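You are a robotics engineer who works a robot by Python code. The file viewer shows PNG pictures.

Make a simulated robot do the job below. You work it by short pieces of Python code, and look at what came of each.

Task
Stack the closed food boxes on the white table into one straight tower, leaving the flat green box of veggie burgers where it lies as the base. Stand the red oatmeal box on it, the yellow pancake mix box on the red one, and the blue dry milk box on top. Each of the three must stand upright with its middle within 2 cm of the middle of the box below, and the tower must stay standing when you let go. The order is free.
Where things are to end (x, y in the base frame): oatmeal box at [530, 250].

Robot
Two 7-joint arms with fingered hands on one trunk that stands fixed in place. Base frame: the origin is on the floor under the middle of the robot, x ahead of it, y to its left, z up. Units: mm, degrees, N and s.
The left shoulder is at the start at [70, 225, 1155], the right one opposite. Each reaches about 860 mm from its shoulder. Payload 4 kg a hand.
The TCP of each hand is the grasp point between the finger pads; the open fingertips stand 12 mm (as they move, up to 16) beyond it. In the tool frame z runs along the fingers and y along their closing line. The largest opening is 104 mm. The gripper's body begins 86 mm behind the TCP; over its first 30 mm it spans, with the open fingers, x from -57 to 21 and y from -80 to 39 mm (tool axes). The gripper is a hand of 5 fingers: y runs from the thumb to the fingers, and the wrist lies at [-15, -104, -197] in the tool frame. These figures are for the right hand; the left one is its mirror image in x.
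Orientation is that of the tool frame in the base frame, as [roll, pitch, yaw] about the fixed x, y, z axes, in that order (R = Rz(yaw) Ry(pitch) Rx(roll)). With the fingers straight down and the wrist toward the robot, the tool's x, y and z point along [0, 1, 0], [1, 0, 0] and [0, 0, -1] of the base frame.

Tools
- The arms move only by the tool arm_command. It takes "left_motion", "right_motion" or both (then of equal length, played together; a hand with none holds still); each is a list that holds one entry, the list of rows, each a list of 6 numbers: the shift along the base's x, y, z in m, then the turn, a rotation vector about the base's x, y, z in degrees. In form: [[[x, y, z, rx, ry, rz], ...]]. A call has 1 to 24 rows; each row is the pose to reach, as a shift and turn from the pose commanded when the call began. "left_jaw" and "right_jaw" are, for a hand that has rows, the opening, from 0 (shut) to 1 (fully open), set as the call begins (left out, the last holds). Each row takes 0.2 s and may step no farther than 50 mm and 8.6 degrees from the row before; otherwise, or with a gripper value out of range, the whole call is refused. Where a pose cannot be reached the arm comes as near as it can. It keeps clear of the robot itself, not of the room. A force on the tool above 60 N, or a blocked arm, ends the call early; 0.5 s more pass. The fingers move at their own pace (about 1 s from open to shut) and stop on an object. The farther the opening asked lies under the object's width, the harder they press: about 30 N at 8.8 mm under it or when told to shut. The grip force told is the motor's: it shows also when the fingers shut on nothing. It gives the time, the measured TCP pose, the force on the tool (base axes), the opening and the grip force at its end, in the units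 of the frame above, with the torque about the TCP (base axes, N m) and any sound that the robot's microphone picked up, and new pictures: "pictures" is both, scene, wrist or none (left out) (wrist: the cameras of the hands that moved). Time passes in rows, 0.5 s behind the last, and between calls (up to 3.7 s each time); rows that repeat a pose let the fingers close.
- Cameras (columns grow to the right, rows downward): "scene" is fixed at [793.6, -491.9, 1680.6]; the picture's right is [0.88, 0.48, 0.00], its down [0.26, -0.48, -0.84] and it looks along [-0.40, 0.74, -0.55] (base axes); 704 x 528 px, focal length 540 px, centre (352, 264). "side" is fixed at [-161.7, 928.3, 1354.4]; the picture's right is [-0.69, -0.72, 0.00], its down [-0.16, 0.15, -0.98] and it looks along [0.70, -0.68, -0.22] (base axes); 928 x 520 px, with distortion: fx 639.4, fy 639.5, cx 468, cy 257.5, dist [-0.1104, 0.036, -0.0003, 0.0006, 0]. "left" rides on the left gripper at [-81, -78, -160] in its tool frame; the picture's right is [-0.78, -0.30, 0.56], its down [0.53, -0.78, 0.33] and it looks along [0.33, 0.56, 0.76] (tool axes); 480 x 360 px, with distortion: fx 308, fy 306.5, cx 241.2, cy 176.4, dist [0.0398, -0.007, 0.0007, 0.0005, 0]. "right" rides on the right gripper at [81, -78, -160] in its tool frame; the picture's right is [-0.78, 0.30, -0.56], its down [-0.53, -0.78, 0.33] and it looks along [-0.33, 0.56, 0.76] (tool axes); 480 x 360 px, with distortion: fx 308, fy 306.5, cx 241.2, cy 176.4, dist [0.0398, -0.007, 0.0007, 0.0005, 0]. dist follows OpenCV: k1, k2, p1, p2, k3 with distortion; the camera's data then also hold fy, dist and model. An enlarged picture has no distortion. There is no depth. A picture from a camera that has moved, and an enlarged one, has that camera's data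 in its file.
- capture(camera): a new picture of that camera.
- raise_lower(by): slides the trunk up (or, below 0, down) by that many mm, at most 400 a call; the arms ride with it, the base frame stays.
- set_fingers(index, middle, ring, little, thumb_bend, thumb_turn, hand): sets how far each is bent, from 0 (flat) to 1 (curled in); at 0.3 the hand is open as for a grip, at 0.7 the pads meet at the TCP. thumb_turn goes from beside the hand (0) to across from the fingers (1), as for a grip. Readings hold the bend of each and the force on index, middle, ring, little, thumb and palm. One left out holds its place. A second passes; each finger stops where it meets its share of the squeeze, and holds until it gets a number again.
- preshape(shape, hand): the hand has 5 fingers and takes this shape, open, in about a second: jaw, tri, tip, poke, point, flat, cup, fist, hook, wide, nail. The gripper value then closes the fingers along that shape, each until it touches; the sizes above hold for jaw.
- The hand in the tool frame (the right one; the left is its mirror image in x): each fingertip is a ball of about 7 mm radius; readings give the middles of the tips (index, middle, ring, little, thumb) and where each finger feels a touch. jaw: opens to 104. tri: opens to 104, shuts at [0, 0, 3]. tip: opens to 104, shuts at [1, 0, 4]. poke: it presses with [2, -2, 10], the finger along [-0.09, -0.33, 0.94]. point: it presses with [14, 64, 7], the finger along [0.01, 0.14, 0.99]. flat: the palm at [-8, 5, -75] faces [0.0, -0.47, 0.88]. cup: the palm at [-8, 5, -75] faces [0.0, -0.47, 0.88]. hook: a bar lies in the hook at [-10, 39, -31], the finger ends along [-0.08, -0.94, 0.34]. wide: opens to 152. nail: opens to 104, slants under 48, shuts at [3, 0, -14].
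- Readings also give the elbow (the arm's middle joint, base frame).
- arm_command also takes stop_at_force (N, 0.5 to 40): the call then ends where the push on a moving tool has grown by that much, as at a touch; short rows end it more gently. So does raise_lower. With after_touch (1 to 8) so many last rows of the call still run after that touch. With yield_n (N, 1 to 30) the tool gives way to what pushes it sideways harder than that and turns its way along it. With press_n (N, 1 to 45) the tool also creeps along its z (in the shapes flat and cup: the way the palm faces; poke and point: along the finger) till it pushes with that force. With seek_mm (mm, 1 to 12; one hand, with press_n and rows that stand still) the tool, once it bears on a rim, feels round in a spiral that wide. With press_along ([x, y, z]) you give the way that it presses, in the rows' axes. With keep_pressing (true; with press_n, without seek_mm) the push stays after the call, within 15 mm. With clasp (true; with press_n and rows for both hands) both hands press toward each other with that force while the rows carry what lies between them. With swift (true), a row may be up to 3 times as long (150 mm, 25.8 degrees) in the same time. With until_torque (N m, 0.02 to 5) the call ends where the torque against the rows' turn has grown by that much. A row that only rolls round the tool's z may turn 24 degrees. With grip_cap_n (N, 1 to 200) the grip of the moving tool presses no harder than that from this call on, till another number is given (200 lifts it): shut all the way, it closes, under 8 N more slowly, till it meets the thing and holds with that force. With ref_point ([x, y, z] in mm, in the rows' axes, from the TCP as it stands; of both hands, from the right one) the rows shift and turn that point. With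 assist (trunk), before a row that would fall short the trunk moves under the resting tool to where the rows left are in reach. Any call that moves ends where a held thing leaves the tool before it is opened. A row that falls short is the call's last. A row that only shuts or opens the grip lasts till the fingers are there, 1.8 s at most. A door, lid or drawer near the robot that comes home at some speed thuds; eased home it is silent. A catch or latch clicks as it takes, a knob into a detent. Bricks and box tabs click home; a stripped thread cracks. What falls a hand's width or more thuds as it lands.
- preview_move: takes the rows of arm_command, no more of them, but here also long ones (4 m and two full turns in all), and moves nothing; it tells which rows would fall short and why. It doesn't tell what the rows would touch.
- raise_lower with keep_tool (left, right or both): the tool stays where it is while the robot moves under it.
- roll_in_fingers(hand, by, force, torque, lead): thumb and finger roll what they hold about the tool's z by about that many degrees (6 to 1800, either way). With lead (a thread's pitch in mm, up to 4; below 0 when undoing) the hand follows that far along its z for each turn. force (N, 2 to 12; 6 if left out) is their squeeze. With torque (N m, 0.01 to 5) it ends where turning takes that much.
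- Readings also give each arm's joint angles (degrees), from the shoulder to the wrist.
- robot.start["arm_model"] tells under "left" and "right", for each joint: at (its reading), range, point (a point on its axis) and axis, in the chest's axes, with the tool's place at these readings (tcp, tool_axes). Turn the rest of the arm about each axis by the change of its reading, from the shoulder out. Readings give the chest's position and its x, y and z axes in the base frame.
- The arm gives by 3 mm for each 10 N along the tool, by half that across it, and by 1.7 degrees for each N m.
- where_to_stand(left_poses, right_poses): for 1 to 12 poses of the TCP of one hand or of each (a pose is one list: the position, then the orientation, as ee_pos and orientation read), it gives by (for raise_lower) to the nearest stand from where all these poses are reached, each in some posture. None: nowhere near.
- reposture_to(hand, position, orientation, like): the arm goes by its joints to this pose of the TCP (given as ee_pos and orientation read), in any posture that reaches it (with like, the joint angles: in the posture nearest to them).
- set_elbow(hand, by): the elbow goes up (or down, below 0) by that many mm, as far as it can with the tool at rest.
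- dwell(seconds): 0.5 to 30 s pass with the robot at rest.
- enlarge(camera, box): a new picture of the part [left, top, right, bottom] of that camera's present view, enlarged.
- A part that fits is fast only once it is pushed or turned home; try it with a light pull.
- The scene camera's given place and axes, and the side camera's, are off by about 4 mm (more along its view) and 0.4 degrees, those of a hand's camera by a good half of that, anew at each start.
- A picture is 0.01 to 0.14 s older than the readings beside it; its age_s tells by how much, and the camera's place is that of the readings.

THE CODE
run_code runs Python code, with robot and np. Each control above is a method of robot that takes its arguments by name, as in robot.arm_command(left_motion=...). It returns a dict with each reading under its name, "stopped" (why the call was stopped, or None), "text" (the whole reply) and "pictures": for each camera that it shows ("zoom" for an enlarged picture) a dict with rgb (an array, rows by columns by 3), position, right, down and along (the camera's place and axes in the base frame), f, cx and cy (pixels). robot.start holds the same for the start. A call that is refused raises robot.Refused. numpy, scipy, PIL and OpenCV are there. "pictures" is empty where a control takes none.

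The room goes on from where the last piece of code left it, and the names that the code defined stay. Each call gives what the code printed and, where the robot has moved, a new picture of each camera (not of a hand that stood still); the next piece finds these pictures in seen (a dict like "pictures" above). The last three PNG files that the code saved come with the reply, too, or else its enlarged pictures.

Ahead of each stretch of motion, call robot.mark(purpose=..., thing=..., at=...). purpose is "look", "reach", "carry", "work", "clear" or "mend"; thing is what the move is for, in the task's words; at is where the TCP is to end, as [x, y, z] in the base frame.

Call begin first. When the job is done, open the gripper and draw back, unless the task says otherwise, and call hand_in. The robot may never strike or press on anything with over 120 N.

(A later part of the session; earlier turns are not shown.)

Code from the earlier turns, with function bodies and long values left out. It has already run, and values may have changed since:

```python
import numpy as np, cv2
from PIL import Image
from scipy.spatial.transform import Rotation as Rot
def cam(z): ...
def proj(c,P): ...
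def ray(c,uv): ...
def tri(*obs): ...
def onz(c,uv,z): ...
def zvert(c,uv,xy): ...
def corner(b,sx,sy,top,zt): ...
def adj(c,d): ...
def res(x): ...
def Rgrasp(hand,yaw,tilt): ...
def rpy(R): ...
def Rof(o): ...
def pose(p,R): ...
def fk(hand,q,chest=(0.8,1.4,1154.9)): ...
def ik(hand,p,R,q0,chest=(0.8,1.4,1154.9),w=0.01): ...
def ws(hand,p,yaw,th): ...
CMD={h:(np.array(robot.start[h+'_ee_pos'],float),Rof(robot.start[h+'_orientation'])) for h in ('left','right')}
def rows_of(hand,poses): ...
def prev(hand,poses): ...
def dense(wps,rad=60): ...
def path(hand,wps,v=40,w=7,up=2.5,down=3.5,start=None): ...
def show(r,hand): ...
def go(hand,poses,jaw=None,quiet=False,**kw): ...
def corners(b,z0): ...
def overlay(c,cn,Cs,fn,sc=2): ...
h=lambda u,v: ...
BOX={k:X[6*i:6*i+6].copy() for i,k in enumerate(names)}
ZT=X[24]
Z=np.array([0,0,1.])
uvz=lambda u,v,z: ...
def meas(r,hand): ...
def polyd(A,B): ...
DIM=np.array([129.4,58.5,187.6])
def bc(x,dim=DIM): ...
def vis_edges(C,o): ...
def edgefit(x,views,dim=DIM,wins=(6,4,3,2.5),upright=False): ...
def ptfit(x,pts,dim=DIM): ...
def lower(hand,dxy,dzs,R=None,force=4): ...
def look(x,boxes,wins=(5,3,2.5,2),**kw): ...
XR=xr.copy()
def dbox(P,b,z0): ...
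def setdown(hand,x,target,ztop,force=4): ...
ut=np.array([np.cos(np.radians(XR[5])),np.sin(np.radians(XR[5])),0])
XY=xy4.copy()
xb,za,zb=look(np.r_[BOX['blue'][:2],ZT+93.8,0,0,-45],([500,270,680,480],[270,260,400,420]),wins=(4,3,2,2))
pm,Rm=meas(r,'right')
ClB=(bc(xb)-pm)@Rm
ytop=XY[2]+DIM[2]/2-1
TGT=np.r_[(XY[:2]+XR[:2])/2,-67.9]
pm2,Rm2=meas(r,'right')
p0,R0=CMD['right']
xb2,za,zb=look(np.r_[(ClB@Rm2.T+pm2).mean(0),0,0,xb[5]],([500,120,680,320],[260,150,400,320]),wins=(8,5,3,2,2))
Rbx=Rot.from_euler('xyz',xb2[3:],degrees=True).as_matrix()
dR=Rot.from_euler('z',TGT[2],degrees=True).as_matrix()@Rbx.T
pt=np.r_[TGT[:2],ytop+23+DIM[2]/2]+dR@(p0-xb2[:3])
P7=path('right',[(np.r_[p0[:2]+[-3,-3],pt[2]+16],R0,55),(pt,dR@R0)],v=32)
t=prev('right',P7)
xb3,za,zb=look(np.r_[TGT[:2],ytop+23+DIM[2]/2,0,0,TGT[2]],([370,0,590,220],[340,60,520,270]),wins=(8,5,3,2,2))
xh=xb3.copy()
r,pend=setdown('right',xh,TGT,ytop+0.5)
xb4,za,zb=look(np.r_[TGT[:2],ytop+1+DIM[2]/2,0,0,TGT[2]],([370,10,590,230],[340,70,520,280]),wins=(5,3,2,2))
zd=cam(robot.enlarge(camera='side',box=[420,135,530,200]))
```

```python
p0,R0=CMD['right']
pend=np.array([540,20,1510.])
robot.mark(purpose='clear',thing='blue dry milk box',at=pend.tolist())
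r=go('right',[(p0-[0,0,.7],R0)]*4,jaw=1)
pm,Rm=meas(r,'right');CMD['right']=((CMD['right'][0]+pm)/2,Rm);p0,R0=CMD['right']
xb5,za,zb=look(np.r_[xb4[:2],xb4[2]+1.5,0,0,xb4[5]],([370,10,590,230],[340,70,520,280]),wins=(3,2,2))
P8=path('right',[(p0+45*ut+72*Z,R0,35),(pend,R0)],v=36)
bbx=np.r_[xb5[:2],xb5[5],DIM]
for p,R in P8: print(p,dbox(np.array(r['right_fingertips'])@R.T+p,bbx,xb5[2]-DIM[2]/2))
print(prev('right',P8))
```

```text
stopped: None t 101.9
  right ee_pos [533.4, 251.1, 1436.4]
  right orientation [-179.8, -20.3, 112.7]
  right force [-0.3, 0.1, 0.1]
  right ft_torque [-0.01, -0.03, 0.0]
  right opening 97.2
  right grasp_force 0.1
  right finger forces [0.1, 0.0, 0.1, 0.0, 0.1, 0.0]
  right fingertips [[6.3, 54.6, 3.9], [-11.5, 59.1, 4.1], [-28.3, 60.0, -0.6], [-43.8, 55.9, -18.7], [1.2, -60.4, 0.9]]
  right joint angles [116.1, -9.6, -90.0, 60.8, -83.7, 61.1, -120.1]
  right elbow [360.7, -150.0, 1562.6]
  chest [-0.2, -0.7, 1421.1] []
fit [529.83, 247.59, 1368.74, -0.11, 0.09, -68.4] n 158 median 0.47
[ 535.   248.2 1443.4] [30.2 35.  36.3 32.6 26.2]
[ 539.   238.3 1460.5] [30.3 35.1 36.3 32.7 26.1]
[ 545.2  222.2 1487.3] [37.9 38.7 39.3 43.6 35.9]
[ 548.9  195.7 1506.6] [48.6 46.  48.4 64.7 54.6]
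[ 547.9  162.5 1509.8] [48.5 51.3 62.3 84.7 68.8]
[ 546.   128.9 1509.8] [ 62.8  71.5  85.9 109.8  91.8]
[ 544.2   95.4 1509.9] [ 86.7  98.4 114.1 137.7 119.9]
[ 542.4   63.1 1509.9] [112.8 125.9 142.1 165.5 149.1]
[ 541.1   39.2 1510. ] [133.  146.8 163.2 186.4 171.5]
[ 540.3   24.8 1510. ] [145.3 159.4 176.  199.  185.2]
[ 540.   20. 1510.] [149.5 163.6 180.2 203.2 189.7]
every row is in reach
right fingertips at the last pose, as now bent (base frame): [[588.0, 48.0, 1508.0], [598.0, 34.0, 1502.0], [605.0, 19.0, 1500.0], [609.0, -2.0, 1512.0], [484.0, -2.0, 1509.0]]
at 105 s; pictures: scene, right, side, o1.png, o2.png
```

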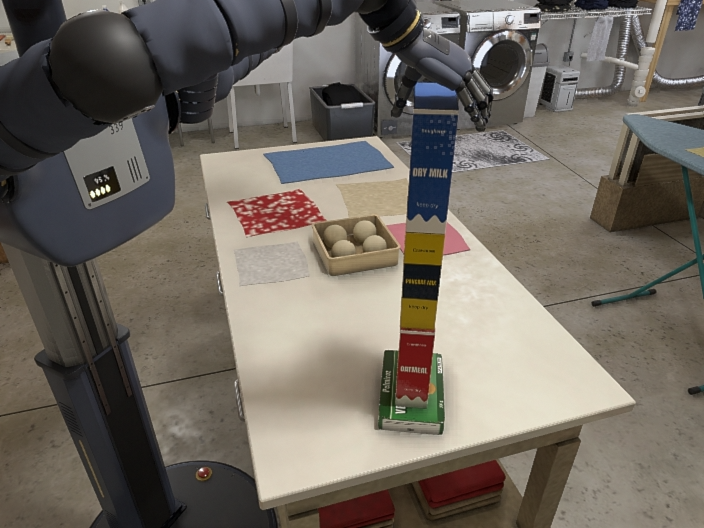

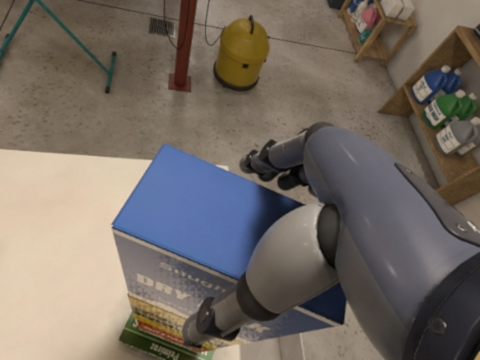

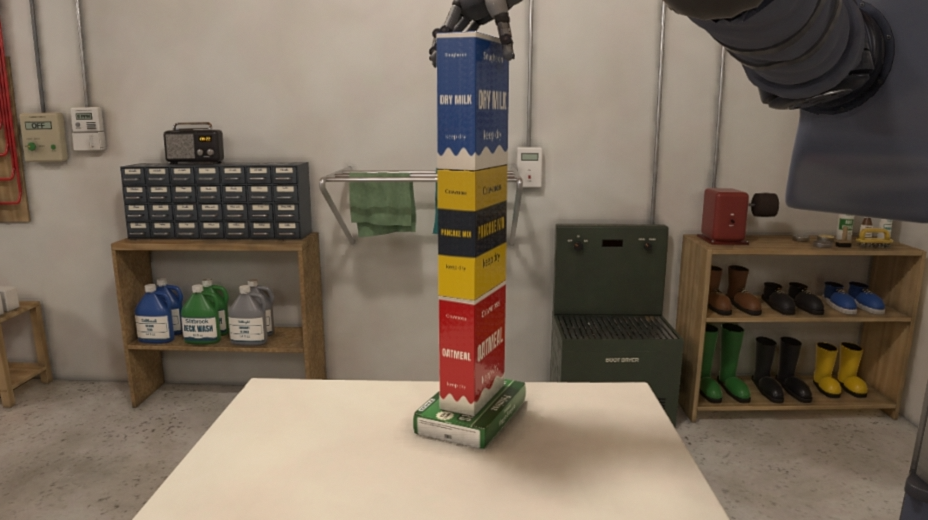

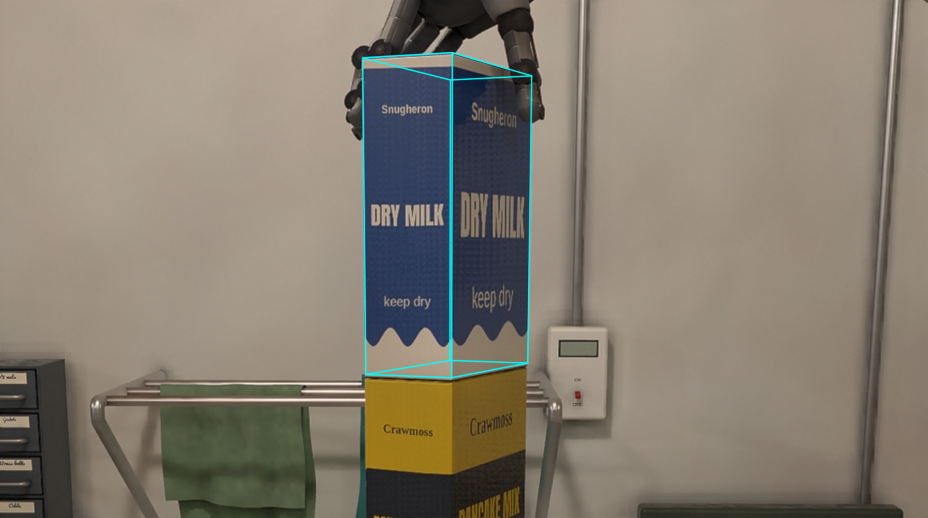

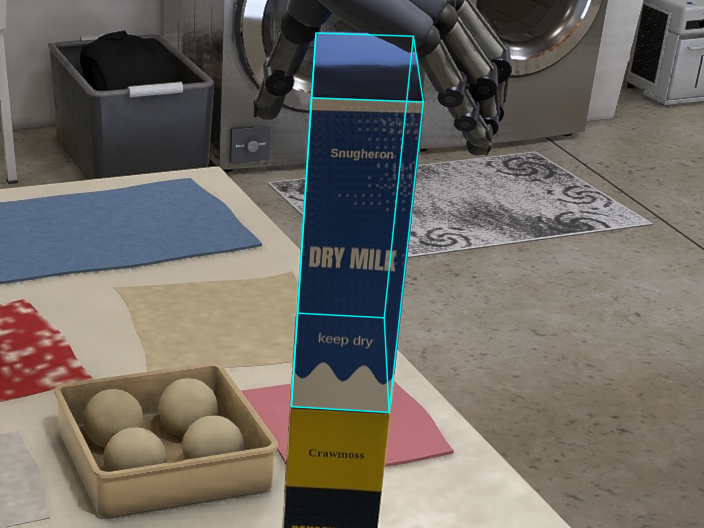

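```python
r=go('right',P8)
za=cam(robot.enlarge(camera='side',box=[330,15,620,460]));zb=cam(robot.enlarge(camera='scene',box=[330,70,520,445]))
zs=[cam(robot.enlarge(camera='side',box=b)) for b in ([370,250,590,460],[370,130,590,340],[370,10,590,220])]
zc=[cam(robot.enlarge(camera='scene',box=b)) for b in ([340,270,500,440],[340,180,500,350],[340,70,500,250])]
F=[edgefit(x,[(a,'side'),(b,'scene')],wins=(4,3,2,2)) for x,a,b in zip((XR,XY-[0,0,1.5,0,0,0],xb5-[0,0,1.5,0,0,0]),zs,zc)]
g=BOX['green'];prevc=g[:2]
for n,x in zip(('red','yellow','blue'),F):
    print(n,x[:3],'offset from the box below',np.linalg.norm(x[:2]-prevc).round(1));prevc=x[:2]
print('red from goal',np.linalg.norm(F[0][:2]-[530,250]).round(1))
overlay(za,'side',[corners(g,ZT)]+[bc(x) for x in F],'o1.png',1);overlay(zb,'scene',[corners(g,ZT)]+[bc(x) for x in F],'o2.png',1)
```

```text
stopped: None t 109.6
  right ee_pos [540.1, 19.3, 1508.6]
  right orientation [-179.9, -20.4, 112.6]
  right force [-0.3, 0.1, -0.1]
  right ft_torque [0.02, 0.01, -0.02]
  right opening 97.2
  right grasp_force 0.0
  right finger forces [0.1, 0.0, 0.1, 0.0, 0.0, 0.0]
  right fingertips [[5.6, 56.8, 3.1], [-11.5, 59.1, 4.1], [-28.3, 60.0, -0.6], [-43.8, 55.9, -18.7], [1.2, -60.4, 0.9]]
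  right joint angles [118.9, 25.8, -83.3, 84.4, -76.7, 70.8, -131.0]
  right elbow [336.8, -350.3, 1571.1]
  chest [0.9, 0.4, 1423.1] []
fit [530.9, 246.77, 988.6, 0.25, 0.01, -68.02] n 163 median 0.28
fit [527.17, 250.81, 1177.87, -0.13, 0.31, -67.88] n 157 median 0.36
fit [530.42, 247.09, 1367.66, -0.18, -0.01, -68.47] n 170 median 0.49
red [530.9 246.8 988.6] offset from the box below 2.0
yellow [ 527.2  250.8 1177.9] offset from the box below 5.5
blue [ 530.4  247.1 1367.7] offset from the box below 4.9
red from goal 3.4
at 116 s; pictures: scene, right, side, o1.png, o2.png
```

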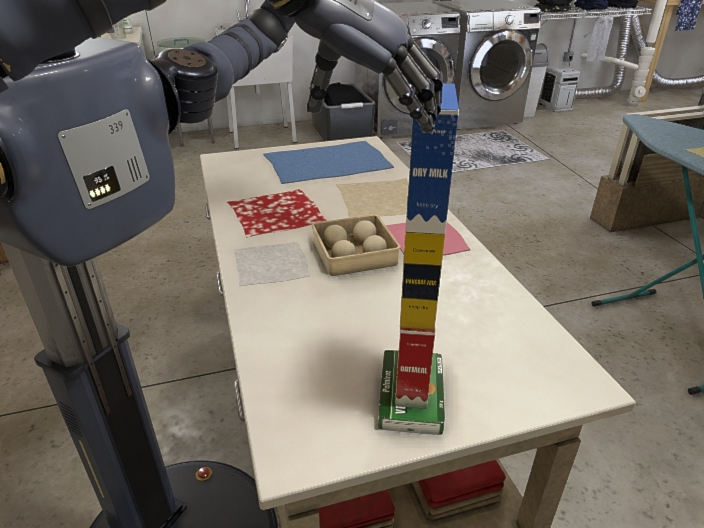

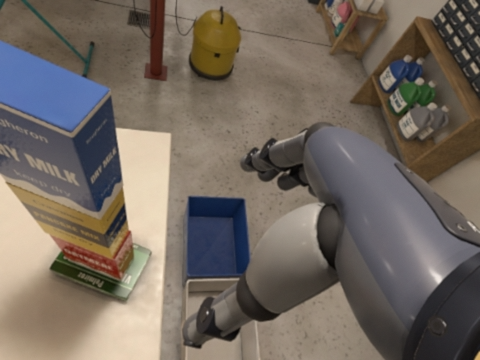

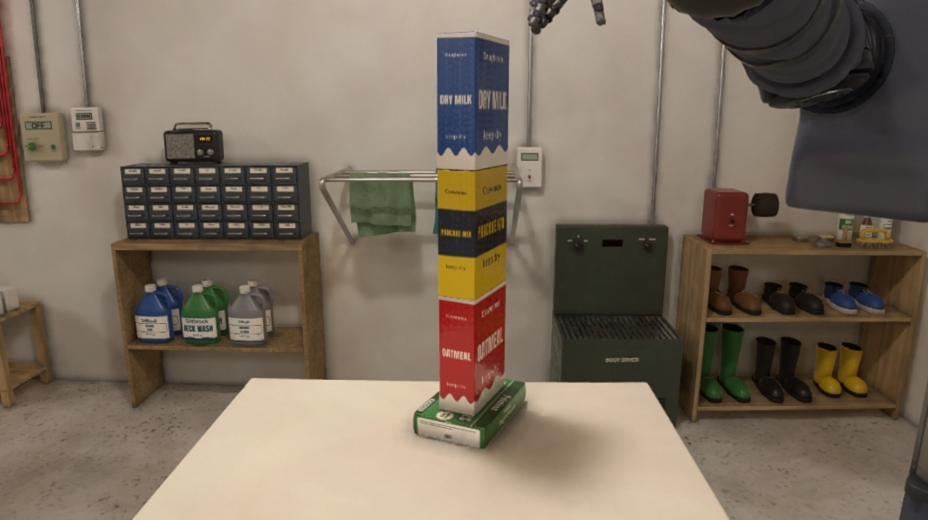

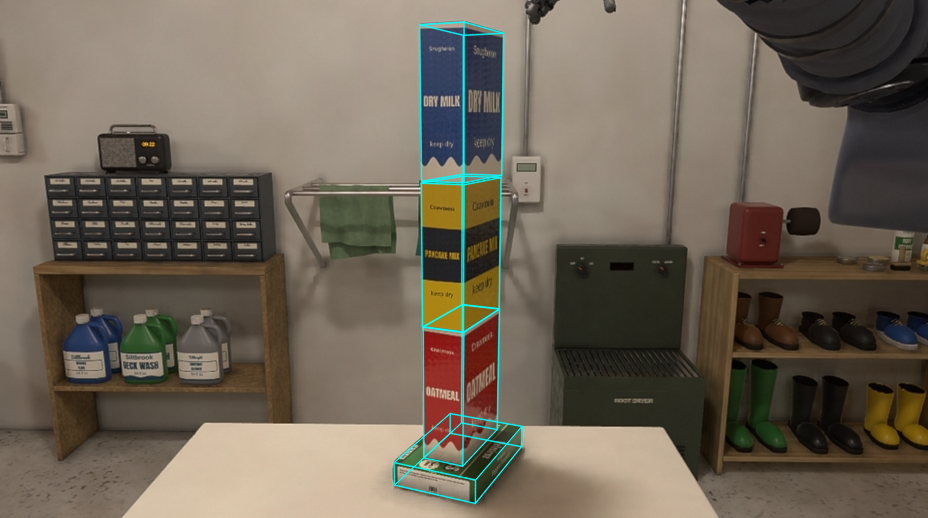

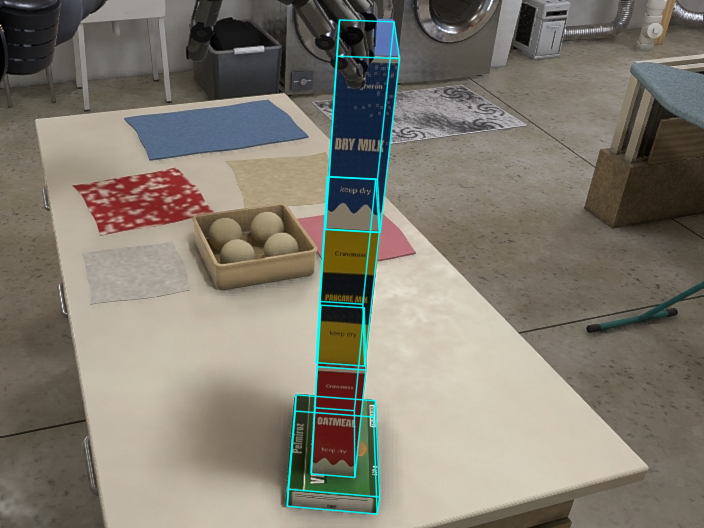

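Request:
hand_in()

```text
Handed in.
```

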